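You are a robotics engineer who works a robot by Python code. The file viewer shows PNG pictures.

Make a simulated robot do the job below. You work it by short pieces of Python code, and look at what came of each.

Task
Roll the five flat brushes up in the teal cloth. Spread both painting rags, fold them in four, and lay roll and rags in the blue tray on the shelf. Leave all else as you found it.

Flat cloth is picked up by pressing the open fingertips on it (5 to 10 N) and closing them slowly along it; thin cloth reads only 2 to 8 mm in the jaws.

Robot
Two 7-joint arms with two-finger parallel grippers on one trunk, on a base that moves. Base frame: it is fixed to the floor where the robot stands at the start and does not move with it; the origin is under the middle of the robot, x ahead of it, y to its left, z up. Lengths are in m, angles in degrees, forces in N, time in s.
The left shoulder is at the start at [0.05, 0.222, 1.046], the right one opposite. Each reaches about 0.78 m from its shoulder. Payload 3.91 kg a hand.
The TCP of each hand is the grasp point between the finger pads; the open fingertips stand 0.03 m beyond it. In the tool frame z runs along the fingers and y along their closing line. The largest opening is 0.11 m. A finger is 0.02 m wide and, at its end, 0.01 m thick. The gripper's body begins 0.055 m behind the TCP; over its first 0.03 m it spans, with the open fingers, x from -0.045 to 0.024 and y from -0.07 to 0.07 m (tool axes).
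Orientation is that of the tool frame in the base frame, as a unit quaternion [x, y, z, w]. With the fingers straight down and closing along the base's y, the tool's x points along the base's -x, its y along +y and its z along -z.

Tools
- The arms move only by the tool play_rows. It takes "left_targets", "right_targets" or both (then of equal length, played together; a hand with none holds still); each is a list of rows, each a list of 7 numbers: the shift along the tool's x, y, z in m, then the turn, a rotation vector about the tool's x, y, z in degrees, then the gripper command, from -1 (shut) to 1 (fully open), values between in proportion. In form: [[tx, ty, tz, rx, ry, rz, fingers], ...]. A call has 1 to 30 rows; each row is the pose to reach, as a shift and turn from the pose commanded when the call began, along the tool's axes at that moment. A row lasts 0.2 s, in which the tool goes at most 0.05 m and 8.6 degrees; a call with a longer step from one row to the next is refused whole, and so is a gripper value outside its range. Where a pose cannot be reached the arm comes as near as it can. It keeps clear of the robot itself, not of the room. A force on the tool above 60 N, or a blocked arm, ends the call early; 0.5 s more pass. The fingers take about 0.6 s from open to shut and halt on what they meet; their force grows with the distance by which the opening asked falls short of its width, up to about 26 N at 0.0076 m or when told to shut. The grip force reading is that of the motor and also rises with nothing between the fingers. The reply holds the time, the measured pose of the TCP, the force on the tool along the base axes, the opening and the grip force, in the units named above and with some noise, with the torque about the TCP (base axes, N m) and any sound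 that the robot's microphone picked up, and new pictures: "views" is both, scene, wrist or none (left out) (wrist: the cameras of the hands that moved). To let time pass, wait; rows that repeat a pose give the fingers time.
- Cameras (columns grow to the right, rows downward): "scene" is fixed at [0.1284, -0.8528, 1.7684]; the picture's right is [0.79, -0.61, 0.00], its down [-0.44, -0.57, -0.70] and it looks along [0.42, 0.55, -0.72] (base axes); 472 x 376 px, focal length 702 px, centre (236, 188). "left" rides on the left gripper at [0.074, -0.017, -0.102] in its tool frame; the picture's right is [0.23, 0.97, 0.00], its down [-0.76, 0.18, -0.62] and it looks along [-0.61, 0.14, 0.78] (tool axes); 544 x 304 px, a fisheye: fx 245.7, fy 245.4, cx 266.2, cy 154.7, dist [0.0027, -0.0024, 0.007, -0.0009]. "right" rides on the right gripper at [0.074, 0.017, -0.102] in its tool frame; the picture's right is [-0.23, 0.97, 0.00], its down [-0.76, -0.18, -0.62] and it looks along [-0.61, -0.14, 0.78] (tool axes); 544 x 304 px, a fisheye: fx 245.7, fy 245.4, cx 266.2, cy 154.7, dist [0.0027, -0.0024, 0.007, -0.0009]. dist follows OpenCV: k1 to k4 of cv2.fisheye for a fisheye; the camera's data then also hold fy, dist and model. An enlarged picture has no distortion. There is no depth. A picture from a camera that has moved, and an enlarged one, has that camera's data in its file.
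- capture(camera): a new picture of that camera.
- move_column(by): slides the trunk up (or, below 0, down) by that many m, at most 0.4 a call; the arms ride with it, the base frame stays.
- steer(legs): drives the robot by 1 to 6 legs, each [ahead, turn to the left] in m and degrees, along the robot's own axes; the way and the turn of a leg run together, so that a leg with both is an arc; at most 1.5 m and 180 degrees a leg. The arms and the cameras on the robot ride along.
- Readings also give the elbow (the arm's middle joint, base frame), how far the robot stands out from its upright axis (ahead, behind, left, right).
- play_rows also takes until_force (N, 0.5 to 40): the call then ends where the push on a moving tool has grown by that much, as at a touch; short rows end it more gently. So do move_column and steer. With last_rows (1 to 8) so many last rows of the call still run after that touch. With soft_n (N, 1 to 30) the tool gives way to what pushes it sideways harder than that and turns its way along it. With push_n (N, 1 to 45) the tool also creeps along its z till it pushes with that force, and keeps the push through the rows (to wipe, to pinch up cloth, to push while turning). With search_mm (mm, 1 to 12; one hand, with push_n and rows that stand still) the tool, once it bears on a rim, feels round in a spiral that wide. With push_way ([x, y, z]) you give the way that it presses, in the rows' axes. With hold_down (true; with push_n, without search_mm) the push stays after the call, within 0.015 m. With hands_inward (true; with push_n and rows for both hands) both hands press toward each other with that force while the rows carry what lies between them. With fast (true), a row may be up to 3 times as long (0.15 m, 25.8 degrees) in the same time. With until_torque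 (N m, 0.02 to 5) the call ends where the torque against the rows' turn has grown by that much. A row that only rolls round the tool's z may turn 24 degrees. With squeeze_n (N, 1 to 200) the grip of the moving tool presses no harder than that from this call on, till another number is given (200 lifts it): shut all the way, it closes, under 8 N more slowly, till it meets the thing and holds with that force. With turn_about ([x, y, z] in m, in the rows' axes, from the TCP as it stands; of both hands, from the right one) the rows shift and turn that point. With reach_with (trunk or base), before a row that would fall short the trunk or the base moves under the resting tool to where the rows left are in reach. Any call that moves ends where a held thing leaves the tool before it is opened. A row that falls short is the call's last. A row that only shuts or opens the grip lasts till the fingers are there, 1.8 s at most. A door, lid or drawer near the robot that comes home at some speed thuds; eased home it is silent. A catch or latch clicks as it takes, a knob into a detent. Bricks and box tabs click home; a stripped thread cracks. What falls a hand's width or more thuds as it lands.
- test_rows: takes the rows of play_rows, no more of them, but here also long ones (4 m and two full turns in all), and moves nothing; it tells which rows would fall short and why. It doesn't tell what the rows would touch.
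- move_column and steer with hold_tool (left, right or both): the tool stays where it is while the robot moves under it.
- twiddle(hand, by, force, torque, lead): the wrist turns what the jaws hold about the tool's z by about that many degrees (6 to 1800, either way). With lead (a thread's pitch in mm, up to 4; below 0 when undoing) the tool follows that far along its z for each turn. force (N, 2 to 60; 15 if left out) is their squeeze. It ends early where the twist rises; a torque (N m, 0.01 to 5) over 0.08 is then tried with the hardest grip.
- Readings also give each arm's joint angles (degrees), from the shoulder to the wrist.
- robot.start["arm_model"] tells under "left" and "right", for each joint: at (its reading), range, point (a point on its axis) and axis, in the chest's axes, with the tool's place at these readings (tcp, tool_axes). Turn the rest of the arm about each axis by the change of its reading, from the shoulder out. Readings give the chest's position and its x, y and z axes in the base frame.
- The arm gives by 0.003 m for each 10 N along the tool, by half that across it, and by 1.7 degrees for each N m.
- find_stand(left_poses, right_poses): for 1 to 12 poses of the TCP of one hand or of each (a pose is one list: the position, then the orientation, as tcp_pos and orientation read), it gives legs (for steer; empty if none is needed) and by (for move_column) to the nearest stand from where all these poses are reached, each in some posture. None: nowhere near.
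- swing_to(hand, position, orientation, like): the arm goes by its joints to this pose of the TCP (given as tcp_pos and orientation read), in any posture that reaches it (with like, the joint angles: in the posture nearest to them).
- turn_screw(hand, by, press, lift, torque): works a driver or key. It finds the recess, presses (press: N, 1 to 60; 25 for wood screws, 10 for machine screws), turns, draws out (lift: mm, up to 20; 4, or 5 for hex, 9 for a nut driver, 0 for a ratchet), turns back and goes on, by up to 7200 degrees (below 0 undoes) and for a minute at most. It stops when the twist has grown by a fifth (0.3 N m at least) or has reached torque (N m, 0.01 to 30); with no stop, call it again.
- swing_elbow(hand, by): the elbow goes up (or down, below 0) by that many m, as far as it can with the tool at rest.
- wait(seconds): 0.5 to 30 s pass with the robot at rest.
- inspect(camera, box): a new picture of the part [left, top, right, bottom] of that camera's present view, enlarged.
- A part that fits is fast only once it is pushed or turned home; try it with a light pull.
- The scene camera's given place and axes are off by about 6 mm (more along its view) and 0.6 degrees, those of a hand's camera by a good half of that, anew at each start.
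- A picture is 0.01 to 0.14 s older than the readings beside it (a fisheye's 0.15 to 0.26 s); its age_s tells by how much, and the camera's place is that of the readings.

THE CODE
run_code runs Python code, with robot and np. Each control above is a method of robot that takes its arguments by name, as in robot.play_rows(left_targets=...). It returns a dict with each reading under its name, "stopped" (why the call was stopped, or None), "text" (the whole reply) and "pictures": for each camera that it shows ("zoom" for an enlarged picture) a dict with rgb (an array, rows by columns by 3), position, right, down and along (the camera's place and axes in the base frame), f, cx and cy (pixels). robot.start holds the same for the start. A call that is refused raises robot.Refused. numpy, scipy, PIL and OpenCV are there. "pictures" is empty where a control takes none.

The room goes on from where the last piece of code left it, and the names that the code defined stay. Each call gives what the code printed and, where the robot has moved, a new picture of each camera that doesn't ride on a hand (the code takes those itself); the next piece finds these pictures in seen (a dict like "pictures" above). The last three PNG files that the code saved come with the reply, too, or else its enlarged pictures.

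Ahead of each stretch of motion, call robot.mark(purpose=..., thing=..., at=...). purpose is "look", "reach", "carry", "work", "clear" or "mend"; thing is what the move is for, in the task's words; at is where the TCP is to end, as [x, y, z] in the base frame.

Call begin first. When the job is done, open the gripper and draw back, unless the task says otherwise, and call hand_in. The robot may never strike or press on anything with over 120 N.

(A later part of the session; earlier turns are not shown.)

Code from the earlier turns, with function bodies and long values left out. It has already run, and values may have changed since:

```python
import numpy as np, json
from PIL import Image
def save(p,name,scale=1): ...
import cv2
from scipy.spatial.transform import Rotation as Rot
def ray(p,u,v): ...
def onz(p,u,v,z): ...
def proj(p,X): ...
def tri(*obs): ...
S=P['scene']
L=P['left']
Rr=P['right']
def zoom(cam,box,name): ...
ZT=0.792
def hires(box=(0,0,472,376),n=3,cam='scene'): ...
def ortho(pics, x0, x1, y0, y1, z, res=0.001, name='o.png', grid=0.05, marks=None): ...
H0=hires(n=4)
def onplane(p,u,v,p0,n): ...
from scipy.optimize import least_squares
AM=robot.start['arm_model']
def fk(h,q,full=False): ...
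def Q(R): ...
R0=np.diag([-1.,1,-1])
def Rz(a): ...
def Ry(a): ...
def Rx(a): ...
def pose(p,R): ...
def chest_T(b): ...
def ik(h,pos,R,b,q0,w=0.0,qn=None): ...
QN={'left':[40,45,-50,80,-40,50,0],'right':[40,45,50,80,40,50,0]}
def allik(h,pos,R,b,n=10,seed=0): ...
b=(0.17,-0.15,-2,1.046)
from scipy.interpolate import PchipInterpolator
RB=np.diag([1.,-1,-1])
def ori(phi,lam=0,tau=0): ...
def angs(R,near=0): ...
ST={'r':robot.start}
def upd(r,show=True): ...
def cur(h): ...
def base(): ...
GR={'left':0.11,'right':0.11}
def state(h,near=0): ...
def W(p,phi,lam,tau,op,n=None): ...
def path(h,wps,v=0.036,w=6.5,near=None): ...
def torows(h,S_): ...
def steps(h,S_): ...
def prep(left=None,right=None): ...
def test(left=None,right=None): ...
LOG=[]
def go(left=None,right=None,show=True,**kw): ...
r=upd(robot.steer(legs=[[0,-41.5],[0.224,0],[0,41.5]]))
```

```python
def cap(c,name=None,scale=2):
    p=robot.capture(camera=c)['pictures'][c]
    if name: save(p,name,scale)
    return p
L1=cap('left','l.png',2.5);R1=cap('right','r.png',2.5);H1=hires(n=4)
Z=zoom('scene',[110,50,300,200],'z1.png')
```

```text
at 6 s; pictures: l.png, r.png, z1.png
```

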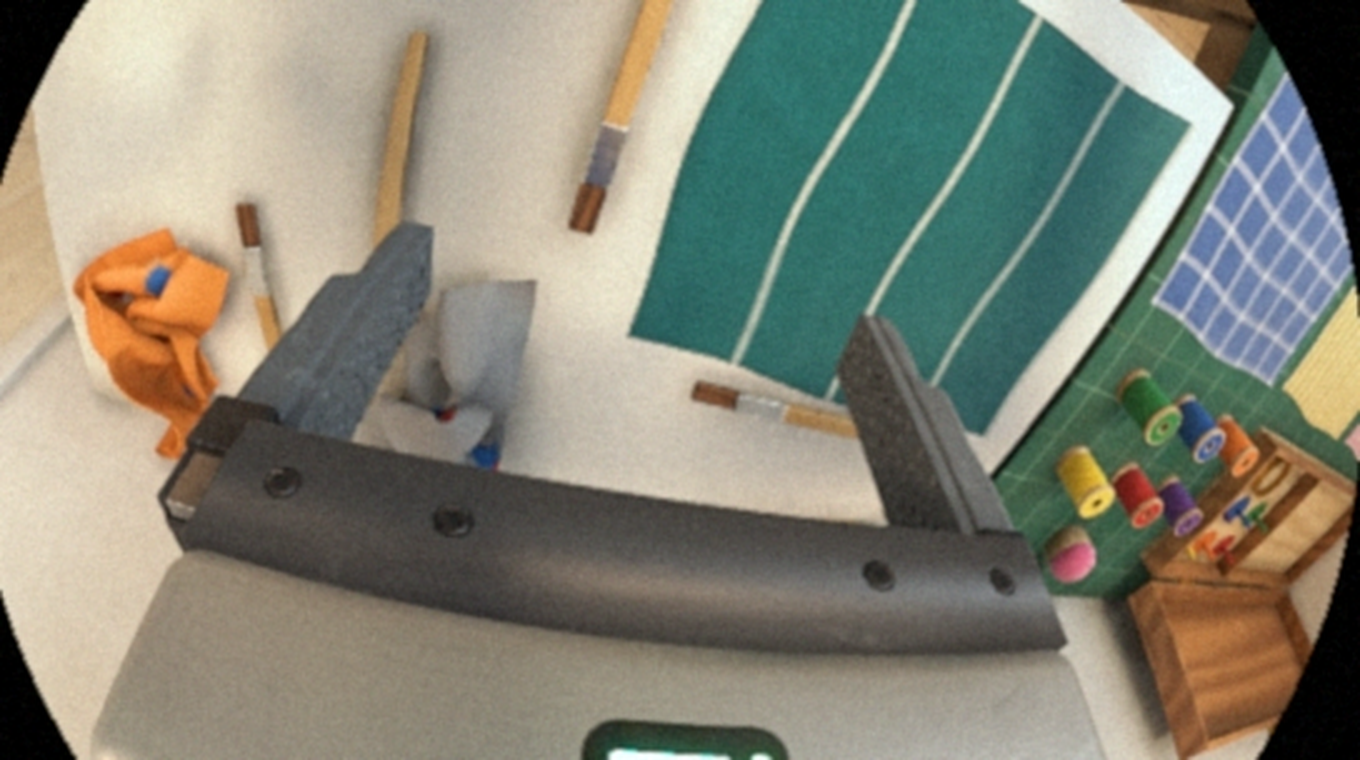

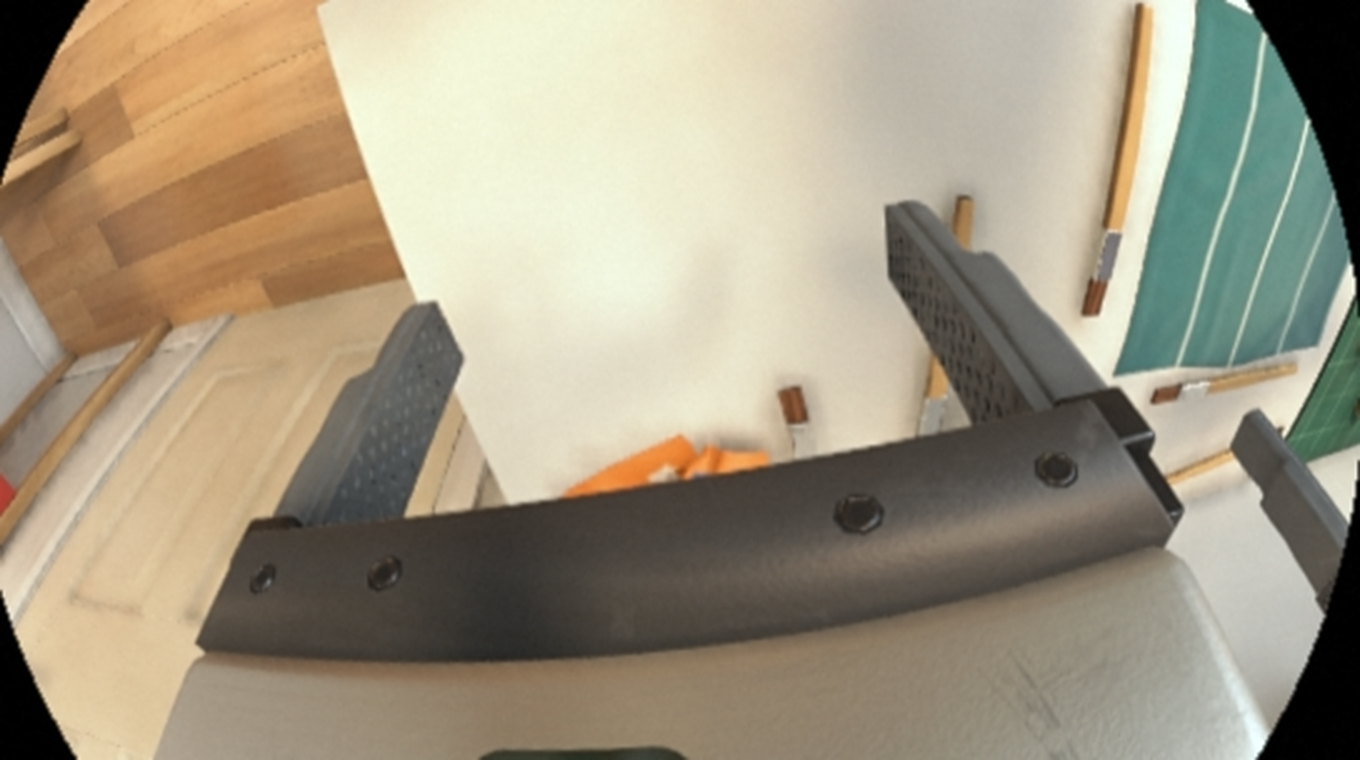

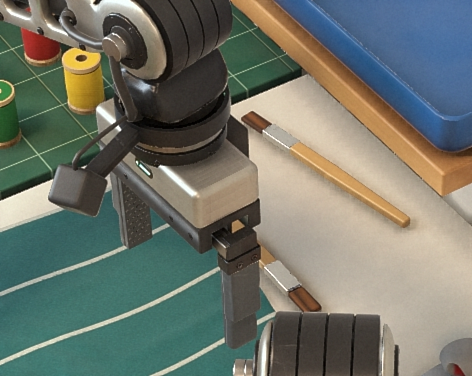

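```python
def so(c,r): return proj(S,[1.0-r*0.0008,0.35-c*0.0008,0.792])
OBS=[]
for k,v in dict(FR=(590,376),FL=(242,346),NR=(559,716),f1=(326,350),f2=(414,351),f3=(503,368),n3=(477,699),b1b=(636,452),b1h=(614,702),b2h=(762,571),b2b=(785,320),b3b=(899,433),b3h=(869,180),b4b=(526,337),b4h=(270,319),b5b=(228,206),b5h=(484,180),g=(661,407)).items():
    OBS.append(('scene',S,k,so(*v),1.0 if k[0]=='b' else 0.4))
for cam,p,sc,d in (('left',L1,2.5,dict(FR=(630,335),FL=(985,435),NL=(1190,123),f3=(736,363),f2=(830,400),b1b=(581,231),b2h=(421,33),b3b=(245,204),b4b=(694,391),g=(536,281),n1=(1120,81),n2=(1040,15))),
  ('right',R1,2.5,dict(FR=(1115,375),FL=(1317,346),b1b=(1091,315),b1h=(1144,4),b2h=(964,196),b3b=(790,388),b4b=(1152,396),b4h=(1296,368),f3=(1179,367),f2=(1233,366),f1=(1280,353))),
  ('left',L,2,dict(NR=(351,110),NL=(724,225),n3=(443,143),n2=(545,172),n1=(641,206),b1h=(284,117),b2h=(166,225),b3b=(109,302))),
  ('right',Rr,2,dict(NL=(1018,210),n1=(969,219),n2=(919,223),n3=(855,226)))):
    for k,v in d.items(): OBS.append((cam,p,k,np.array(v)/sc,1.2 if k[0]=='b' else 0.8))
def corr(p,c):
    A=np.array([p['right'],p['down'],p['along']]).T
    A2=A@Rot.from_rotvec(c[3:6],degrees=True).as_matrix()
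    q=dict(p); q['position']=np.array(p['position'])+A@c[:3]; q['right'],q['down'],q['along']=A2.T; return q
FIX=[]  # (cam,pic,world point,uv,sigma)
def bundle(zfix=None):
    names=sorted({o[2] for o in OBS}); ix={n:i for i,n in enumerate(names)}
    X0=np.zeros((len(names),2))
    for cam,p,k,uv,s in OBS: X0[ix[k]]=onz(p,*uv,0.79)[:2]
    ci={'scene':0,'left':1,'right':2}
    sig=np.r_[[.005,.005,.01,.45,.45,.45],[.0025]*3,[.25]*3,[.0025]*3,[.25]*3]
    hh=lambda k:0.005 if k[0]=='b' else 0.002
    def f(x):
        C=x[:18].reshape(3,6); z=x[18]; X=x[19:].reshape(-1,2); r=[x[:18]/sig]
        if zfix: r.append([(z-zfix)/0.0007])
        for cam,p,k,uv,s in OBS: r.append((proj(corr(p,C[ci[cam]]),np.r_[X[ix[k]],z+hh(k)])-uv)/s)
        for cam,p,Xw,uv,s in FIX: r.append((proj(corr(p,C[ci[cam]]),Xw)-uv)/s)
        return np.concatenate(r)
    s=least_squares(f,np.r_[np.zeros(18),0.79,X0.ravel()],x_scale=np.r_[sig,0.003,np.full(X0.size,0.003)],loss='soft_l1')
    C=s.x[:18].reshape(3,6); print('rms',np.sqrt(np.mean(s.fun**2)),'z',s.x[18]); print(C)
    cov=np.linalg.inv(s.jac.T@s.jac); print('sd z',np.sqrt(cov[18,18]),'sd xy',np.sqrt(np.diag(cov)[19:]).mean())
    return {k:C[i] for k,i in ci.items()},s.x[18],{n:s.x[19:].reshape(-1,2)[i] for n,i in ix.items()}
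CAL,ZT,PT=bundle()
for k,v in PT.items(): print(k,v)
def draw(p,pts,name,scale=2):
    im=cv2.resize(np.asarray(p['rgb']).astype(np.uint8),None,fx=scale,fy=scale,interpolation=cv2.INTER_CUBIC)
    for X in pts:
        u=proj(p,X)*scale; cv2.drawMarker(im,(int(u[0]),int(u[1])),(255,0,255),cv2.MARKER_CROSS,9,1)
    Image.fromarray(im).save(name)
def tips(h,op=0.11):
    p,R=cur(h); return [p+R@np.array([sx*0.01,sy*(op/2+t),0.03]) for sx in(-1,1) for sy in (-1,1) for t in (0,0.01)]
draw(corr(zoom('scene',[150,120,230,195],'z.png'),CAL['scene']),tips('left'),'z1.png')
draw(corr(L1,CAL['left']),tips('left'),'l.png',2.5)
draw(corr(R1,CAL['right']),tips('right')+tips('left'),'r.png',2.5)
```

```text
rms 0.5053078708160098 z 0.7768697453992875
[[ 0.0011  0.0025  0.0016 -0.5188  0.1512  0.6867]
 [ 0.0025 -0.0007 -0.0036  0.0759  0.2694  0.1502]
 [-0.0004  0.0017  0.0033 -0.0793 -0.3375  0.0169]]
sd z 0.0036450214660644575 sd xy 0.00354753357770224
FL [0.7242 0.1465]
FR [ 0.6978 -0.1306]
NL [0.4527 0.174 ]
NR [ 0.4267 -0.1008]
b1b [ 0.6351 -0.1691]
b1h [ 0.4365 -0.1477]
b2b [ 0.7392 -0.2894]
b2h [ 0.5399 -0.2676]
b3b [ 0.6483 -0.3791]
b3h [ 0.8497 -0.3582]
b4b [ 0.728  -0.0829]
b4h [0.7435 0.1201]
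b5b [0.8332 0.1522]
b5h [ 0.8521 -0.0517]
f1 [0.7202 0.0797]
f2 [0.7189 0.0094]
f3 [ 0.7046 -0.0616]
g [ 0.6723 -0.1881]
n1 [0.4553 0.1049]
n2 [0.447  0.0345]
n3 [ 0.4406 -0.0358]
at 6 s; pictures: z1.png, l.png, r.png
```

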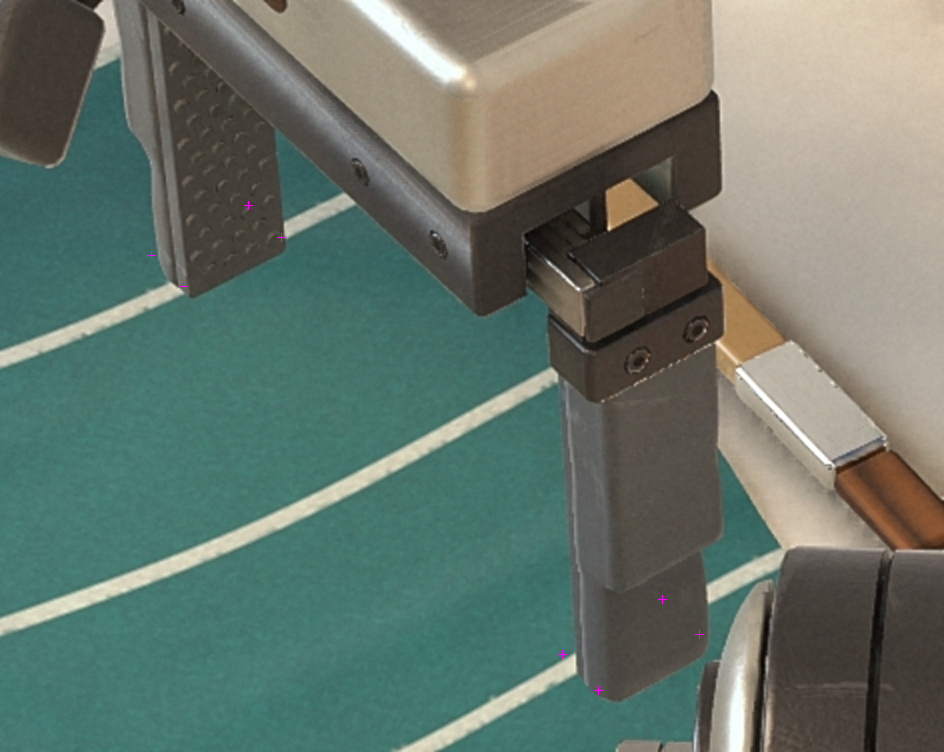

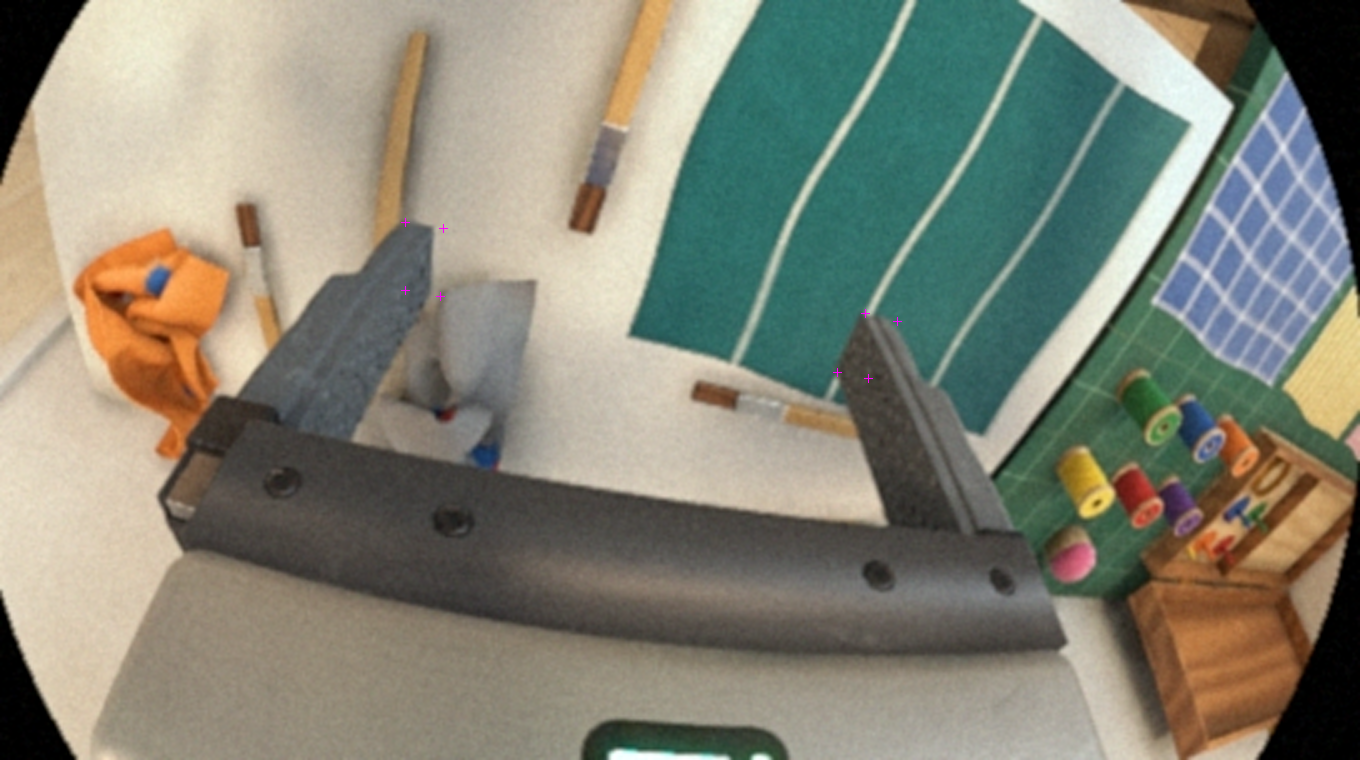

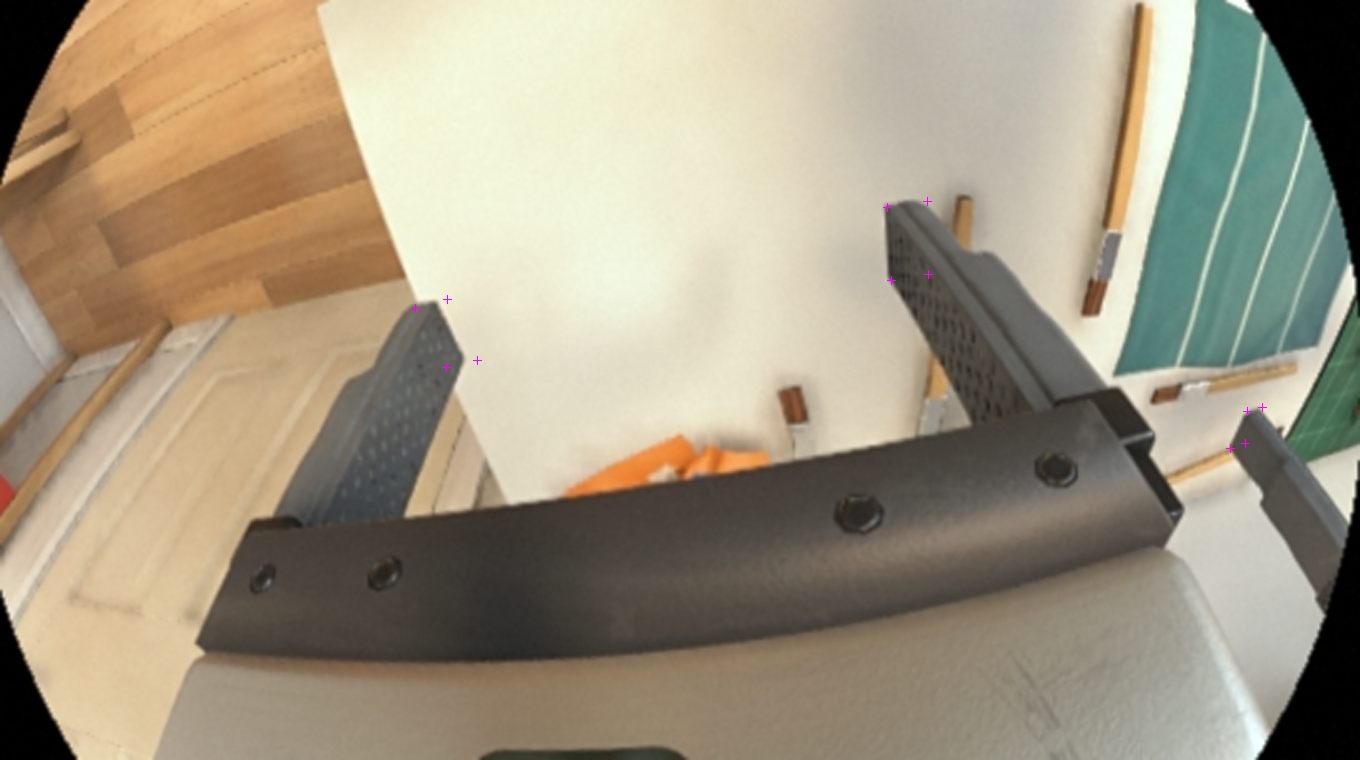

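```python
Zs=zoom('scene',[150,120,230,195],'z.png'); import os; os.remove('z.png')
def tp(h,x,y,z=0.03): p,R=cur(h); return p+R@np.array([x,y,z])
FIX=[('scene',Zs,tp('left',0.0098,0.055),np.array([190,297])/2,3),('scene',Zs,tp('left',-0.0098,0.055),np.array([286,248])/2,3),
 ('scene',Zs,tp('left',0.0098,-0.064),np.array([608,703])/2,4),('scene',Zs,tp('left',-0.0098,-0.064),np.array([708,651])/2,4)]
for h,p,pts in (('left',L1,[(433,227),(430,288),(865,315),(838,370)]),('right',R1,[(437,301),(464,358),(885,207),(889,277)])):
    for (x,y),uv in zip([(.0095,-.055),(-.0095,-.055),(.0095,.055),(-.0095,.055)],pts): FIX.append((h,p,tp(h,x,y),np.array(uv)/2.5,1.2))
CAL,ZT,PT=bundle()
for k,v in PT.items(): print(k,v,end='; ')
Sc=corr(S,CAL['scene'])
H0c=[corr(p,CAL['scene']) for p in H0]
_=ortho(H0c,0.33,1.0,-0.75,0.35,ZT+0.004,0.0008,'o.png')
e1=onz(Sc,*so(480,125),ZT);e2=onz(Sc,*so(1100,170),ZT); print('\nback edge',e1,e2)
ny=(e1-e2)/np.linalg.norm(e1-e2); nx=np.cross(ny,[0,0,1]); print(np.degrees(np.arctan2(nx[1],nx[0])))
for off in (0,0.01,0.02):
    c=onplane(Sc,1025/2.5,158/2.5,e1+nx*off,nx); print('shelf back right top',c,' front right',onz(Sc,722/2.5,293/2.5,c[2]),' front left..',onz(Sc,395/2.5,0,c[2]))
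    fr=onz(Sc,722/2.5,293/2.5,c[2]); print('   under',onplane(Sc,722/2.5,319/2.5,fr,nx))
```

```text
rms 0.5699139413882395 z 0.7757435949394499
[[-0.0017 -0.0019  0.0035 -0.639   0.2385  0.5916]
 [ 0.0035 -0.0006 -0.0008  0.032   0.4489  0.1423]
 [ 0.0011  0.0015  0.0064 -0.0666 -0.0925  0.0119]]
sd z 0.0011865954894463707 sd xy 0.0018247712003799624
FL [0.7251 0.149 ]; FR [ 0.6991 -0.1278]; NL [0.4538 0.176 ]; NR [ 0.4279 -0.098 ]; b1b [ 0.6364 -0.1665]; b1h [ 0.4379 -0.1451]; b2b [ 0.741  -0.2862]; b2h [ 0.5415 -0.2648]; b3b [ 0.6498 -0.376 ]; b3h [ 0.8518 -0.3549]; b4b [ 0.7291 -0.0803]; b4h [0.7445 0.1228]; b5b [0.8341 0.1547]; b5h [ 0.8536 -0.0487]; f1 [0.7213 0.0824]; f2 [0.72   0.0121]; f3 [ 0.7058 -0.0589]; g [ 0.6737 -0.1852]; n1 [0.4565 0.107 ]; n2 [0.4483 0.0366]; n3 [ 0.4418 -0.0332]; 
back edge [ 0.9011 -0.0422  0.7757] [ 0.8625 -0.5377  0.7757]
-4.453382224098776
shelf back right top [ 0.8795 -0.3187  1.1201]  front right [ 0.6509 -0.299   1.1201]  front left.. [0.677  0.0716 1.1201]
   under [ 0.6508 -0.3005  1.1018]
shelf back right top [ 0.8901 -0.3112  1.111 ]  front right [ 0.6583 -0.2912  1.111 ]  front left.. [0.6847 0.0846 1.111 ]
   under [ 0.6582 -0.2928  1.0924]
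shelf back right top [ 0.9008 -0.3037  1.1018]  front right [ 0.6657 -0.2834  1.1018]  front left.. [0.6925 0.0976 1.1018]
   under [ 0.6655 -0.285   1.083 ]
at 6 s; pictures: o.png
```

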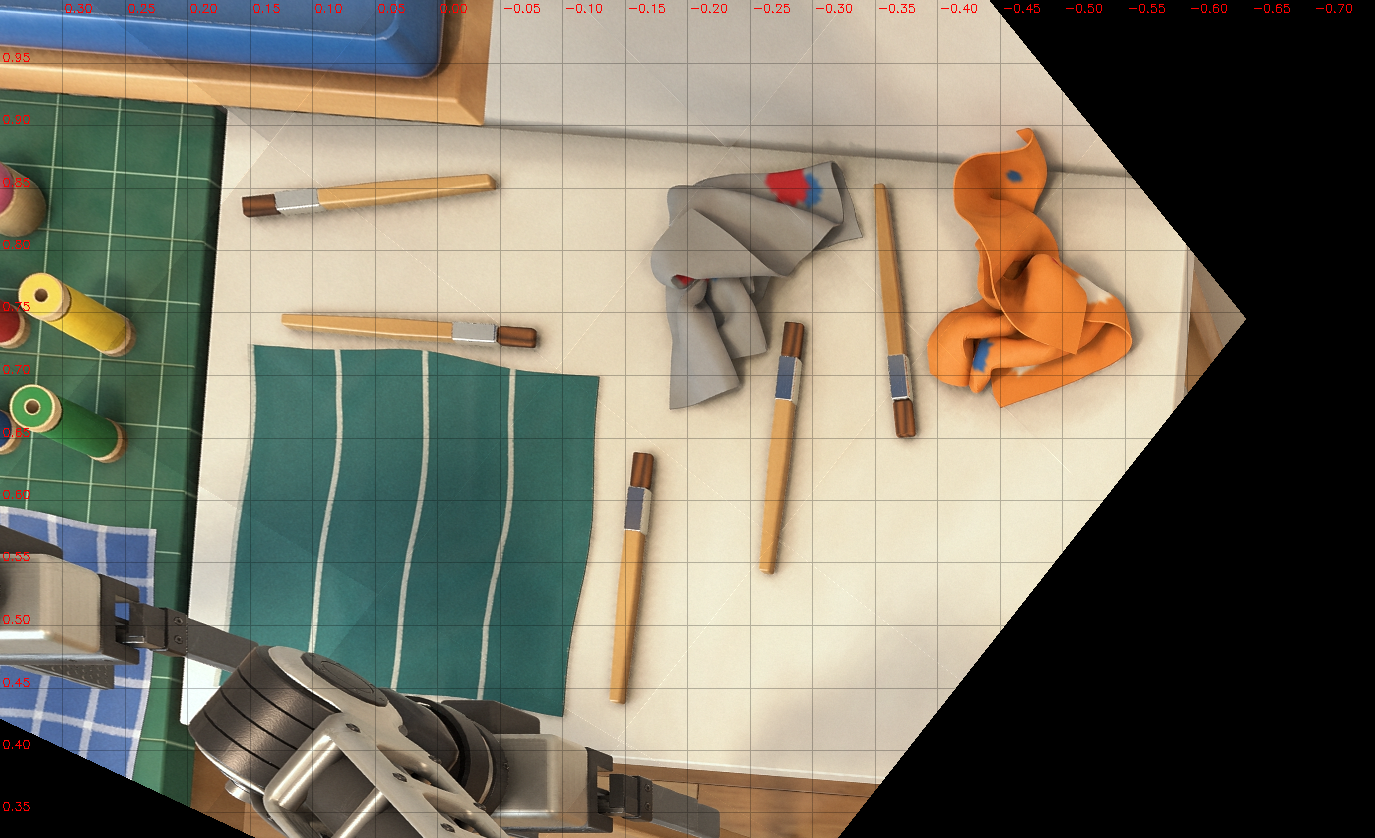

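```python
def br(k,d):
    h_,b_=PT['b%dh'%k],PT['b%db'%k]; u=(b_-h_)/np.linalg.norm(b_-h_)
    return (h_+b_)/2+u*d,np.degrees(np.arctan2(u[1],u[0]))
g1,a1=br(1,0.01); print(g1,a1)
wp=[W([*g1,0.86],180+a1,0,0,0.04,4),W([*g1,ZT+0.03+0.009],180+a1,0,0,0.036,3)]
test(left=wp)
robot.mark(purpose='reach',thing='flat brush',at=[*g1,ZT+0.032])
r=go(left=wp)
def capc(c,name=None,scale=2): return corr(cap(c,name,scale),CAL[c])
L2=capc('left')
draw(L2,[np.r_[PT[k],ZT+0.005] for k in ('b1h','b1b','b2h','b2b','NR','FR','n3')]+tips('left',0.036),'l.png',2.5)
```

```text
[ 0.5471 -0.1569] -6.153868173758422
rows {'left': (7, (np.float64(0.039), np.float64(2.2)))}
every row is in reach
left [ 0.547  -0.1571  0.8142] [174.2   0.   -0.2] open 0.0358 gf 0.0 F [-1.0, -0.5, 0.6] q [87, 15, -95, 102, -94, 85, -99] el [0.512, 0.128, 1.03]
right [ 0.4735 -0.4151  0.9743] [179.8   0.   -0.1] open 0.11 gf 0.1 F [-2.4, -1.2, -1.0] q [-13, 123, 29, 130, -57, 79, -131] el [0.273, -0.618, 1.209]
t 7.5 stopped None chest [0.1687, -0.1514, 1.0464] {}
["left joints allow a turn about the tool's z of: [70.0, -270.0]"]
at 8 s; pictures: scene, l.png
```

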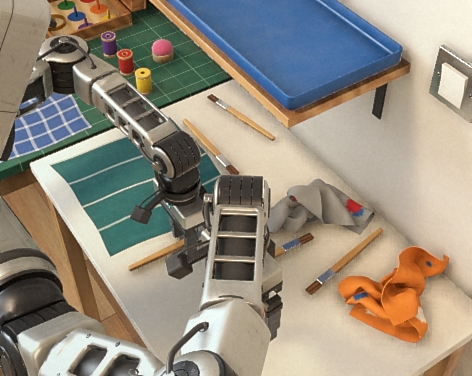

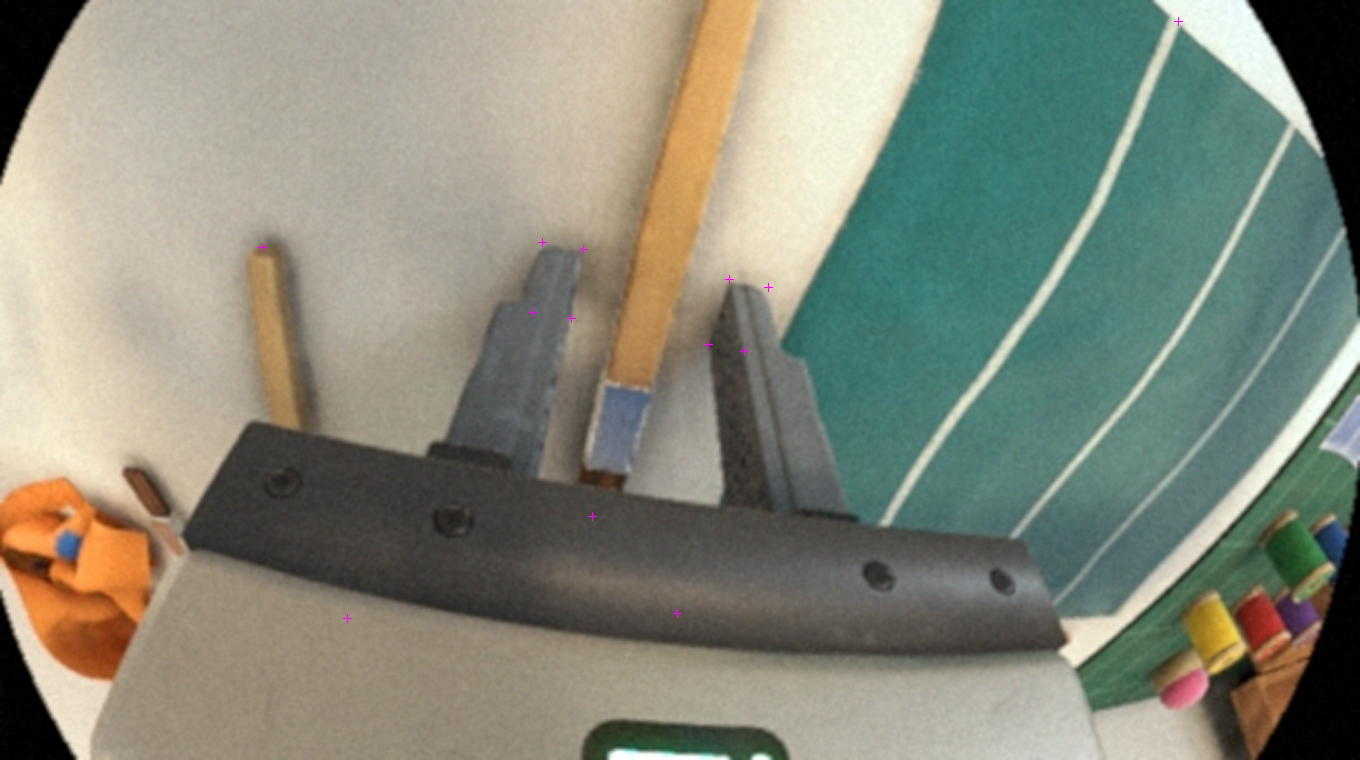

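```python
def touch(h,depth=0.016,step=0.002,F=5,dirn=(0,0,-1),**kw):
    s=state(h); n=int(np.ceil(depth/step)); S_=np.array([s]*n); S_[:,:3]+=np.outer(np.arange(1,n+1)*step,dirn)
    return go(**{h:S_},until_force=F,**kw)
r=touch('left',0.014,0.0015)
```

```text
left [ 0.5471 -0.1572  0.8102] [174.2   0.   -0.2] open 0.0356 gf 0.1 F [-1.0, -0.6, 1.2] q [87, 15, -95, 101, -94, 85, -99] el [0.512, 0.127, 1.027]
right [ 0.4735 -0.4151  0.9743] [179.8   0.   -0.1] open 0.11 gf 0.0 F [-1.8, -1.0, -0.5] q [-13, 123, 29, 130, -57, 79, -131] el [0.273, -0.618, 1.209]
t 9.2 stopped stopped in row 6 (left hand): the force on the tool changed by as much as was asked; the commanded pose now lies on the row's line, as far along as the tool got chest [0.1687, -0.1514, 1.0464] {}
["left joints allow a turn about the tool's z of: [70.0, -270.0]", "stopped in row 6 (left hand): the force on the tool changed by as much as was asked; the commanded pose now lies on the row's line, as far along as the tool got"]
at 9 s; pictures: scene
```

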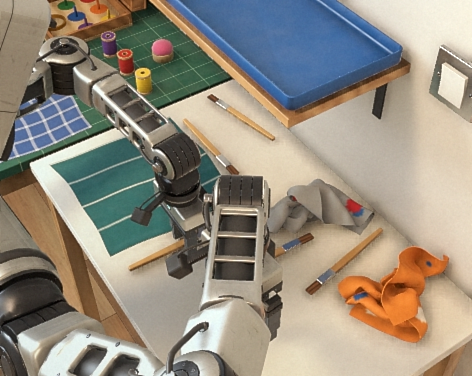

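```python
CAL,ZT,PT=bundle(0.780); ZT=0.780
print({k:v for k,v in PT.items() if k[0] in 'bFN'})
YAW=-5.3; AX=np.array([np.sin(np.radians(-YAW)),np.cos(np.radians(YAW))]); DD=np.array([-AX[1],AX[0]])
Bc=np.array([0.616,0.019])
s=state('left',180); s[2]=0.8112; s[6]=0.0
S_=np.array([s]*3); S_[0,6]=0.02
r=go(left=S_,squeeze_n=14); GR['left']=0
```

```text
rms 0.6370575040213572 z 0.7779258848926668
[[-0.0008 -0.0013  0.005  -0.6043  0.1771  0.6808]
 [ 0.0036 -0.0002 -0.0021  0.0562  0.37    0.1026]
 [ 0.0009  0.0015  0.0061 -0.0882 -0.0165  0.0565]]
sd z 0.0013169308144859756 sd xy 0.0018621259422843604
{'FL': array([0.7238, 0.1475]), 'FR': array([ 0.6977, -0.1287]), 'NL': array([0.4529, 0.1746]), 'NR': array([ 0.4273, -0.0985]), 'b1b': array([ 0.6353, -0.1672]), 'b1h': array([ 0.4373, -0.1457]), 'b2b': array([ 0.7391, -0.2869]), 'b2h': array([ 0.5406, -0.2652]), 'b3b': array([ 0.6485, -0.3761]), 'b3h': array([ 0.8494, -0.3555]), 'b4b': array([ 0.7277, -0.0813]), 'b4h': array([0.7432, 0.1214]), 'b5b': array([0.8325, 0.1531]), 'b5h': array([ 0.8516, -0.05  ])}
left [ 0.547  -0.1572  0.811 ] [174.2   0.   -0.2] open 0.0142 gf 12.5 F [-1.3, -0.9, 0.2] q [87, 15, -95, 101, -94, 85, -99] el [0.512, 0.127, 1.028]
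right [ 0.4735 -0.4151  0.9743] [179.8   0.   -0.1] open 0.11 gf 0.0 F [-1.6, -1.1, -0.5] q [-13, 123, 29, 130, -57, 79, -131] el [0.273, -0.618, 1.209]
t 10.6 stopped None chest [0.1687, -0.1514, 1.0464] {}
["left joints allow a turn about the tool's z of: [70.0, -270.0]"]
at 11 s; pictures: scene
```

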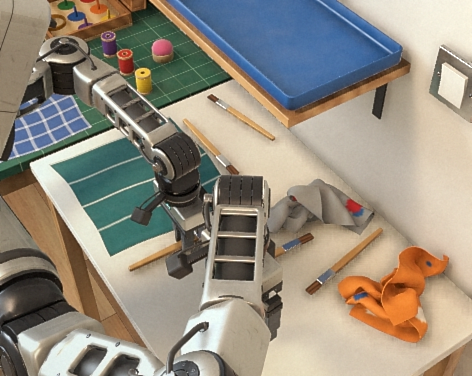

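```python
Bc=np.array([0.612,0.019])
t1=Bc+0.01*AX+DD*0.0082
phi=270+YAW
wp=[W([0.551,-0.148,0.84],180,0,0,0,2),W([0.585,-0.04,0.852],230,0,0,0,7),W([*t1,0.832],phi,0,0,0,5),W([*t1,0.8145],phi,0,0,0,2),W([*t1,0.8145],phi,0,0,0,1)]
test(left=wp)
robot.mark(purpose='carry',thing='flat brush',at=[*t1,0.8145])
r=go(left=wp)
L2=capc('left','l.png',2.5)
```

```text
rows {'left': (17, (np.float64(0.019), np.float64(9.2)))}
every row is in reach
Traceback (most recent call last):
  File "code15", line 8, in <module>
    r=go(left=wp)
  File "code8", line 55, in go
    r=robot.play_rows(**{h+'_targets':torows(h,x) for h,x in d.items()},**kw)
Refused: row 11 steps farther than a row can; nothing moved
at 11 s; pictures: scene
```

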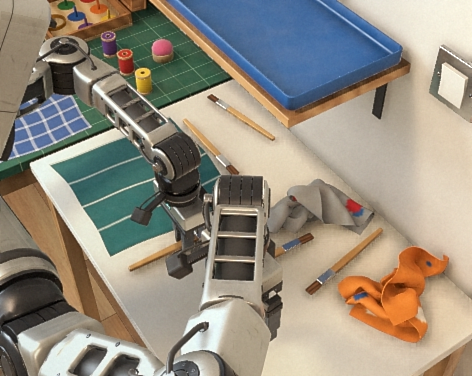

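```python
def path(h,wps,v=0.036,w=7.0,near=None,s0=None):
    s0=state(h,wps[0][0][3] if near is None else near) if s0 is None else s0; K=[s0]; T=[0]
    for s,n in wps:
        if n is None:
            d=np.linalg.norm(s[:3]-K[-1][:3]); a=np.degrees(Rot.from_matrix(ori(*s[3:6])@ori(*K[-1][3:6]).T).magnitude())
            n=max(1,int(np.ceil(max(d/v,a/w,abs(s[3]-K[-1][3])/w))))
        K.append(s);T.append(T[-1]+n)
    K=np.array(K);T=np.array(T,float)
    F=PchipInterpolator(T,K[:,:6]); out=[]
    for i in range(len(T)-1):
        t=np.linspace(T[i],T[i+1],41); X=F(t)
        Rs=Rot.from_matrix([ori(*x[3:6]) for x in X])
        c=np.maximum.reduce([np.diff(t),np.linalg.norm(np.diff(X[:,:3],axis=0),axis=1)/0.047,np.degrees((Rs[1:]*Rs[:-1].inv()).magnitude())/8.3])
        c=np.r_[0,np.cumsum(c)]
        need=np.maximum(np.linalg.norm(np.diff(X[:,:3],axis=0),axis=1)/0.047,np.degrees((Rs[1:]*Rs[:-1].inv()).magnitude())/8.3)
        for n in range(int(T[i+1]-T[i]),60):
            dt=np.diff(t)*n/(T[i+1]-T[i])
            lo,hi=0,1
            if need.sum()>n: continue
            for _ in range(20):
                m=(lo+hi)/2
                if np.maximum(need,dt*m).sum()>n: hi=m
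                else: lo=m
            c=np.r_[0,np.cumsum(np.maximum(need,dt*lo))]; break
        tt=np.interp(np.arange(1,n+1)/n*c[-1],c,t)
        out.append(np.c_[F(tt),np.interp(tt,T,K[:,6])])
    return np.concatenate(out)
test(left=wp)
r=go(left=wp)
L2=capc('left','l.png',2.5)
```

```text
rows {'left': (17, (np.float64(0.019), np.float64(8.3)))}
every row is in reach
left [0.6056 0.0303 0.8132] [-95.6   0.2   0.1] open 0.0142 gf 13.0 F [0.2, -0.2, -0.4] q [87, 46, -94, 104, -94, 84, -36] el [0.443, 0.268, 1.032]
right [ 0.4735 -0.4151  0.9743] [179.8   0.   -0.1] open 0.11 gf 0.1 F [-1.9, -1.4, -1.3] q [-13, 123, 29, 130, -57, 79, -131] el [0.273, -0.618, 1.209]
t 14.1 stopped None chest [0.1687, -0.1514, 1.0466] {}
["left joints allow a turn about the tool's z of: [130.0, -210.0]"]
at 14 s; pictures: scene, l.png
```

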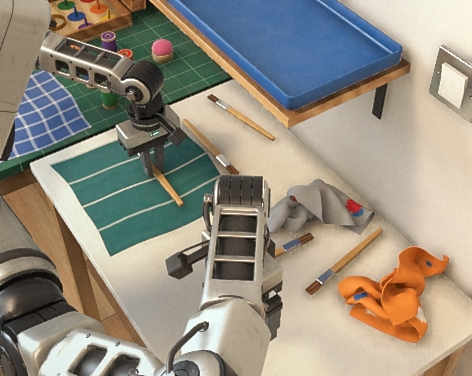

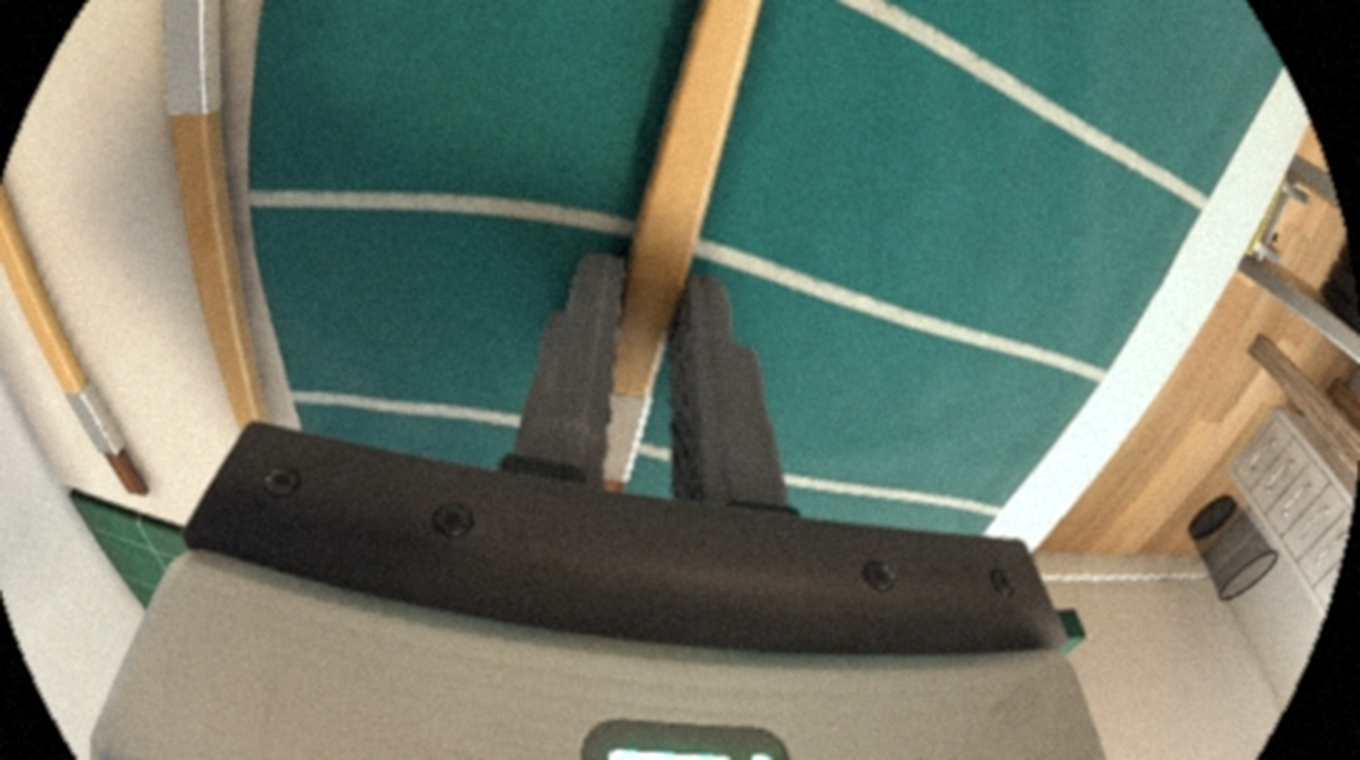

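```python
g4,a4=br(4,0.014); print(g4,a4)
phi4=360+a4
p=cur('left')[0]
robot.mark(purpose='reach',thing='flat brush',at=[*g4,0.8135])
g4o=g4+np.array([0.001,0])
wp=[W(p,phi,0,0,0.027,1),W(p,phi,0,0,0.027,1),W([p[0]+0.002,p[1],0.828],phi,0,0,0.027,2),W([0.67,0.018,0.831],phi4,0,0,0.027,3),W([*g4o,0.828],phi4,0,0,0.027,3),W([*g4o,0.8138],phi4,0,0,0.027,3)]
test(left=wp)
r=go(left=wp)
L2=capc('left','l.png',2.5)
Z=zoom('scene',[110,60,290,220],'z1.png')
```

```text
[0.7344 0.0061] -94.39142808900968
rows {'left': (13, (np.float64(0.027), np.float64(0.4)))}
every row is in reach
left [0.7355 0.0055 0.814 ] [-94.6   0.   -0.3] open 0.0274 gf 0.0 F [-1.5, 0.4, -0.3] q [86, 24, -92, 62, -91, 86, -56] el [0.5, 0.17, 1.027]
right [ 0.4735 -0.4151  0.9743] [179.8   0.   -0.1] open 0.11 gf 0.0 F [-2.1, -1.1, -1.1] q [-13, 123, 29, 130, -57, 79, -131] el [0.273, -0.618, 1.209]
t 17.2 stopped None chest [0.1687, -0.1514, 1.0466] {}
["left joints allow a turn about the tool's z of: [110.0, -220.0]"]
at 17 s; pictures: scene, l.png, z1.png
```

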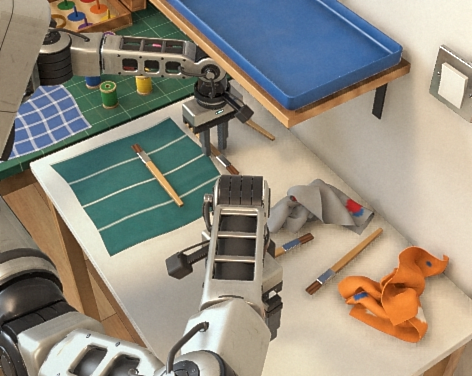

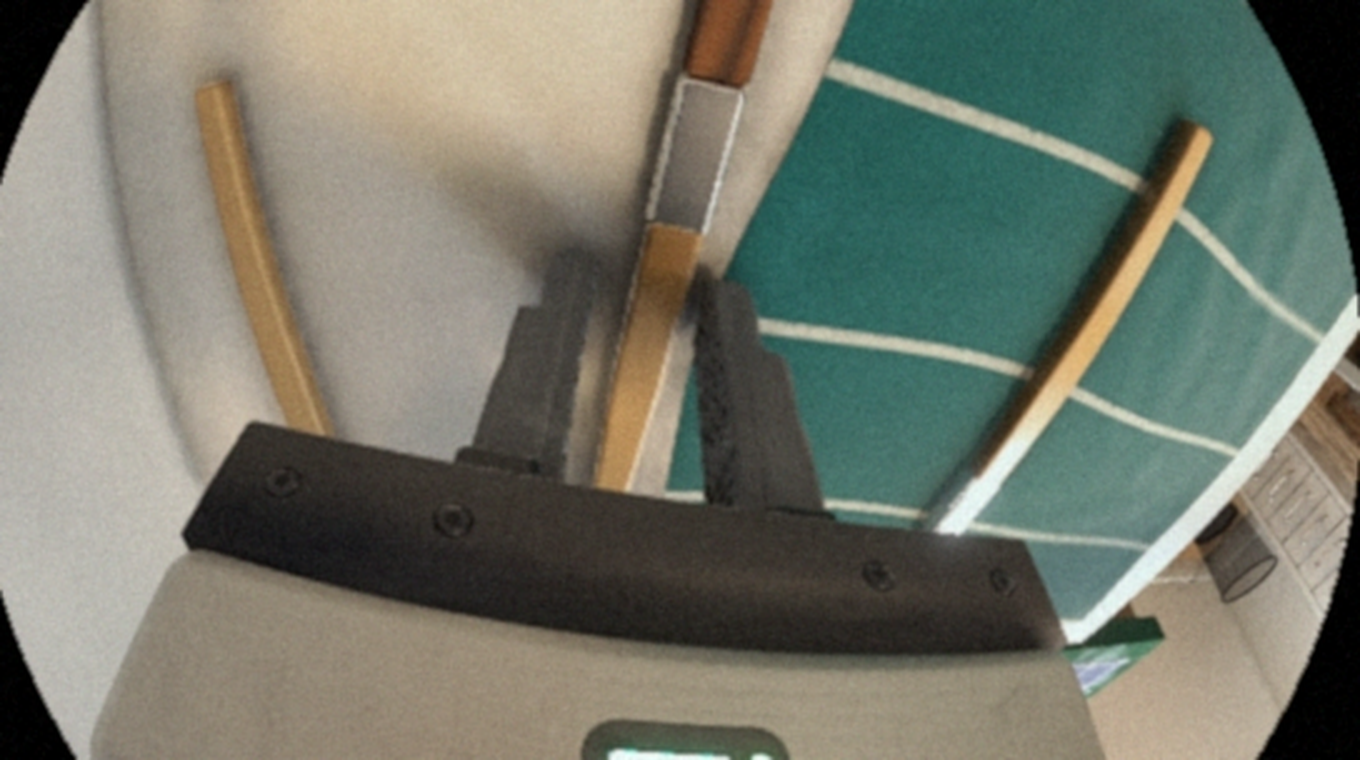

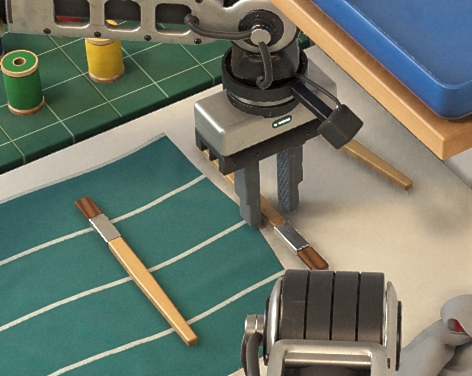

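```python
def shut(h,dz=0,sq=14,n=3,near=0,show=True):
    s=state(h,near); s[2]+=dz; s[6]=0
    return go(**{h:np.array([s]*n)},squeeze_n=sq,show=show)
r=shut('left',-0.001,n=2)
p=cur('left')[0]
t4=Bc-0.014*AX-DD*0.009
robot.mark(purpose='carry',thing='flat brush',at=[*t4,0.822])
wp=[W([p[0]-0.003,p[1],0.828],phi,0,0,0,2),W([0.68,0.005,0.833],phi,0,0,0,2),W([*t4,0.829],phi,0,0,0,3),W([*t4,0.8225],phi,0,0,0,2)]
if ST['r']['left_opening']>0.011: r=go(left=wp)
L2=capc('left','l.png',2.5)
print(t4)
```

```text
left [0.7355 0.0056 0.8129] [-94.2   0.   -0.2] open 0.0146 gf 12.8 F [-1.9, 0.4, -0.6] q [86, 24, -92, 62, -91, 86, -55] el [0.5, 0.17, 1.027]
right [ 0.4735 -0.4151  0.9743] [179.8   0.   -0.1] open 0.11 gf 0.1 F [-1.9, -1.2, -1.3] q [-13, 123, 29, 130, -57, 79, -131] el [0.273, -0.618, 1.209]
t 18.0 stopped None chest [0.1687, -0.1514, 1.0466] {}
["left joints allow a turn about the tool's z of: [110.0, -220.0]"]
left [0.6192 0.0045 0.8226] [-95.3  -0.2  -0. ] open 0.0142 gf 12.8 F [-1.2, -1.0, -1.2] q [88, 40, -93, 100, -93, 86, -35] el [0.461, 0.245, 1.035]
right [ 0.4736 -0.4151  0.9743] [179.8   0.   -0.1] open 0.11 gf 0.0 F [-2.3, -0.3, -1.4] q [-13, 123, 29, 130, -57, 79, -131] el [0.273, -0.618, 1.209]
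t 20.1 stopped None chest [0.1687, -0.1514, 1.0466] {}
["left joints allow a turn about the tool's z of: [130.0, -200.0]"]
[0.6197 0.0042]
at 20 s; pictures: scene, l.png
```

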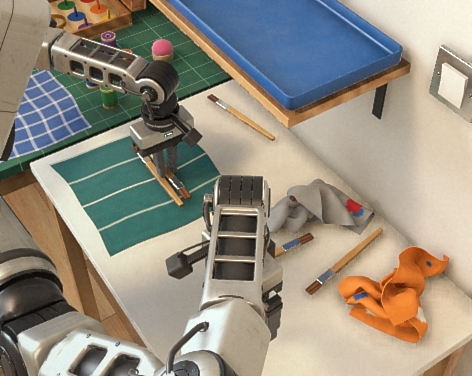

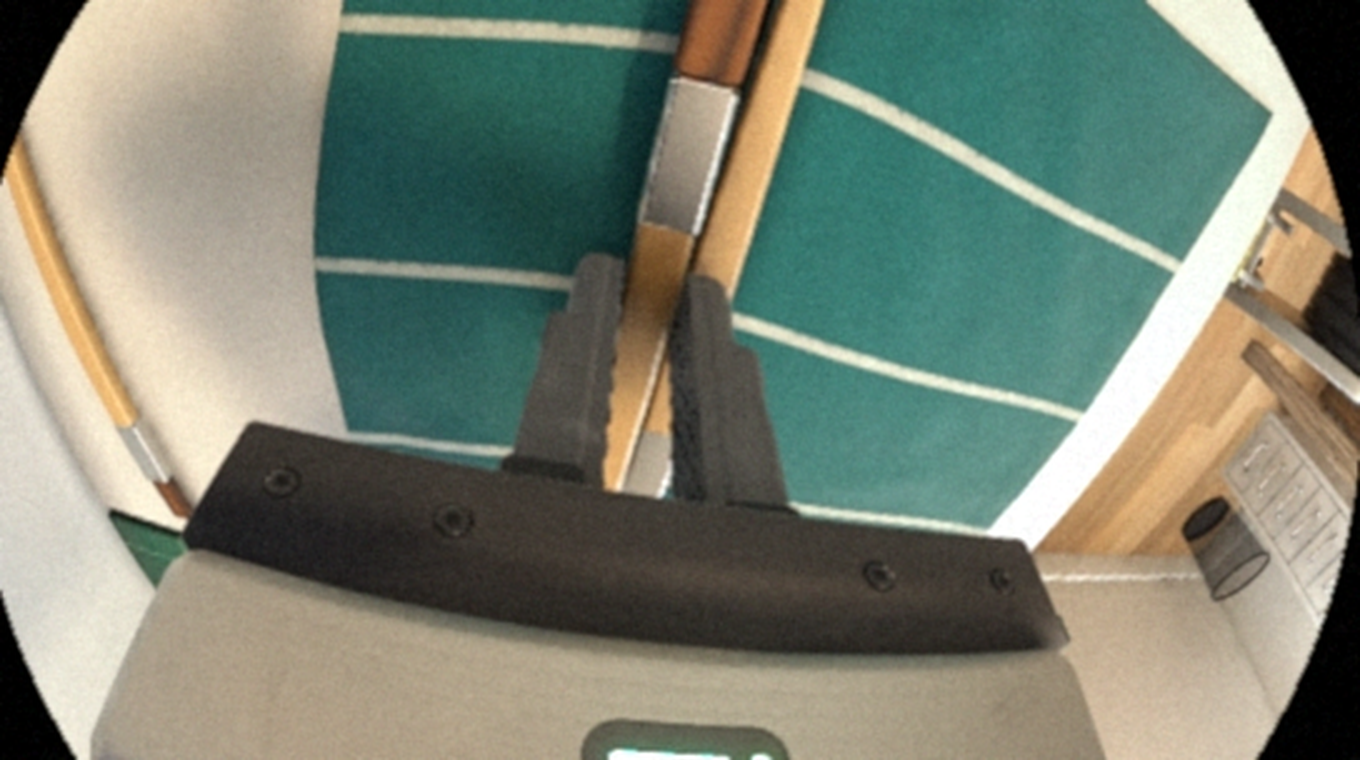

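```python
def corners(op): return np.array([[sx*0.01,sy*(op/2+t),0.03] for sx in(-1,1) for sy in (-1,1) for t in (0,0.008)])
def TW(xy,clr,phi,lam,tau,op,n=None,geo=None):
    # waypoint from the middle of the fingertips (xy) and the clearance of their lowest corner over the table
    R=ori(phi,lam,tau); c=corners(op if geo is None else geo)@R.T; t=R@np.array([0,0,0.03])
    return W([xy[0]-t[0],xy[1]-t[1],ZT+clr-c[:,2].min()],phi,lam,tau,op,n)
BODY=np.array([[x,y,z] for x in(-0.045,0.024) for y in(-0.058,0.058) for z in(-0.055,-0.1)])
def clear(h,S_):
    out=[]
    for s in S_:
        R=ori(*s[3:6]); cy=-0.017 if h=='left' else 0.017
        cam=np.array([[0.074+a,cy+b,-0.102+c] for a in(-.02,.025) for b in(-.02,.02) for c in(-.03,.018)])
        B=np.r_[BODY,cam]@R.T+s[:3]; wr=s[:3]-R[:,2]*0.19; T_=corners(s[6])@R.T+s[:3]
        wall=-((np.r_[B,T_]-e1)@nx).max()
        shelf_d=(wr-np.array([0.651,-0.299,0]))@nx
        out.append([T_[:,2].min()-ZT,B[:,2].min()-ZT,wall,(1.083-wr[2]-0.042) if (shelf_d>-0.05 and wr[1]>-0.36) else 9])
    out=np.array(out); print(h,'min clearance: tips %.4f body %.3f wall %.3f shelf %.3f'%tuple(out.min(0)))
g5,a5=br(5,0.006); print(g5,a5)
p=cur('left')[0]
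gd=g5+np.array([-0.052,0.0])
wp=[W(p,phi,0,0,0.026,1),W(p,phi,0,0,0.026,1),W([p[0]+0.006,p[1],0.834],phi,0,0,0.03,1),TW([0.73,0.03],0.024,281,11,1,0.04,4),TW(g5+[-0.004,0],0.018,300,25,3,0.042,5),TW(g5+[-0.002,0],0.002,300,25,3,0.042,3)]
S_=path('left',wp); clear('left',S_); test(left=S_)
wp2=[TW(gd,0.0015,274,0,0,0.034,6)]
S2=path('left',wp2,s0=S_[-1]); clear('left',S2); test(left=np.r_[S_,S2])
```

```text
[0.8415 0.0575] 95.35438663649195
left min clearance: tips 0.0020 body 0.063 wall 0.021 shelf 0.016
rows {'left': (15, (np.float64(0.033), np.float64(6.4)))}
every row is in reach
left min clearance: tips 0.0010 body 0.067 wall 0.025 shelf 0.039
rows {'left': (21, (np.float64(0.033), np.float64(6.4)))}
every row is in reach
at 20 s; pictures: scene
```

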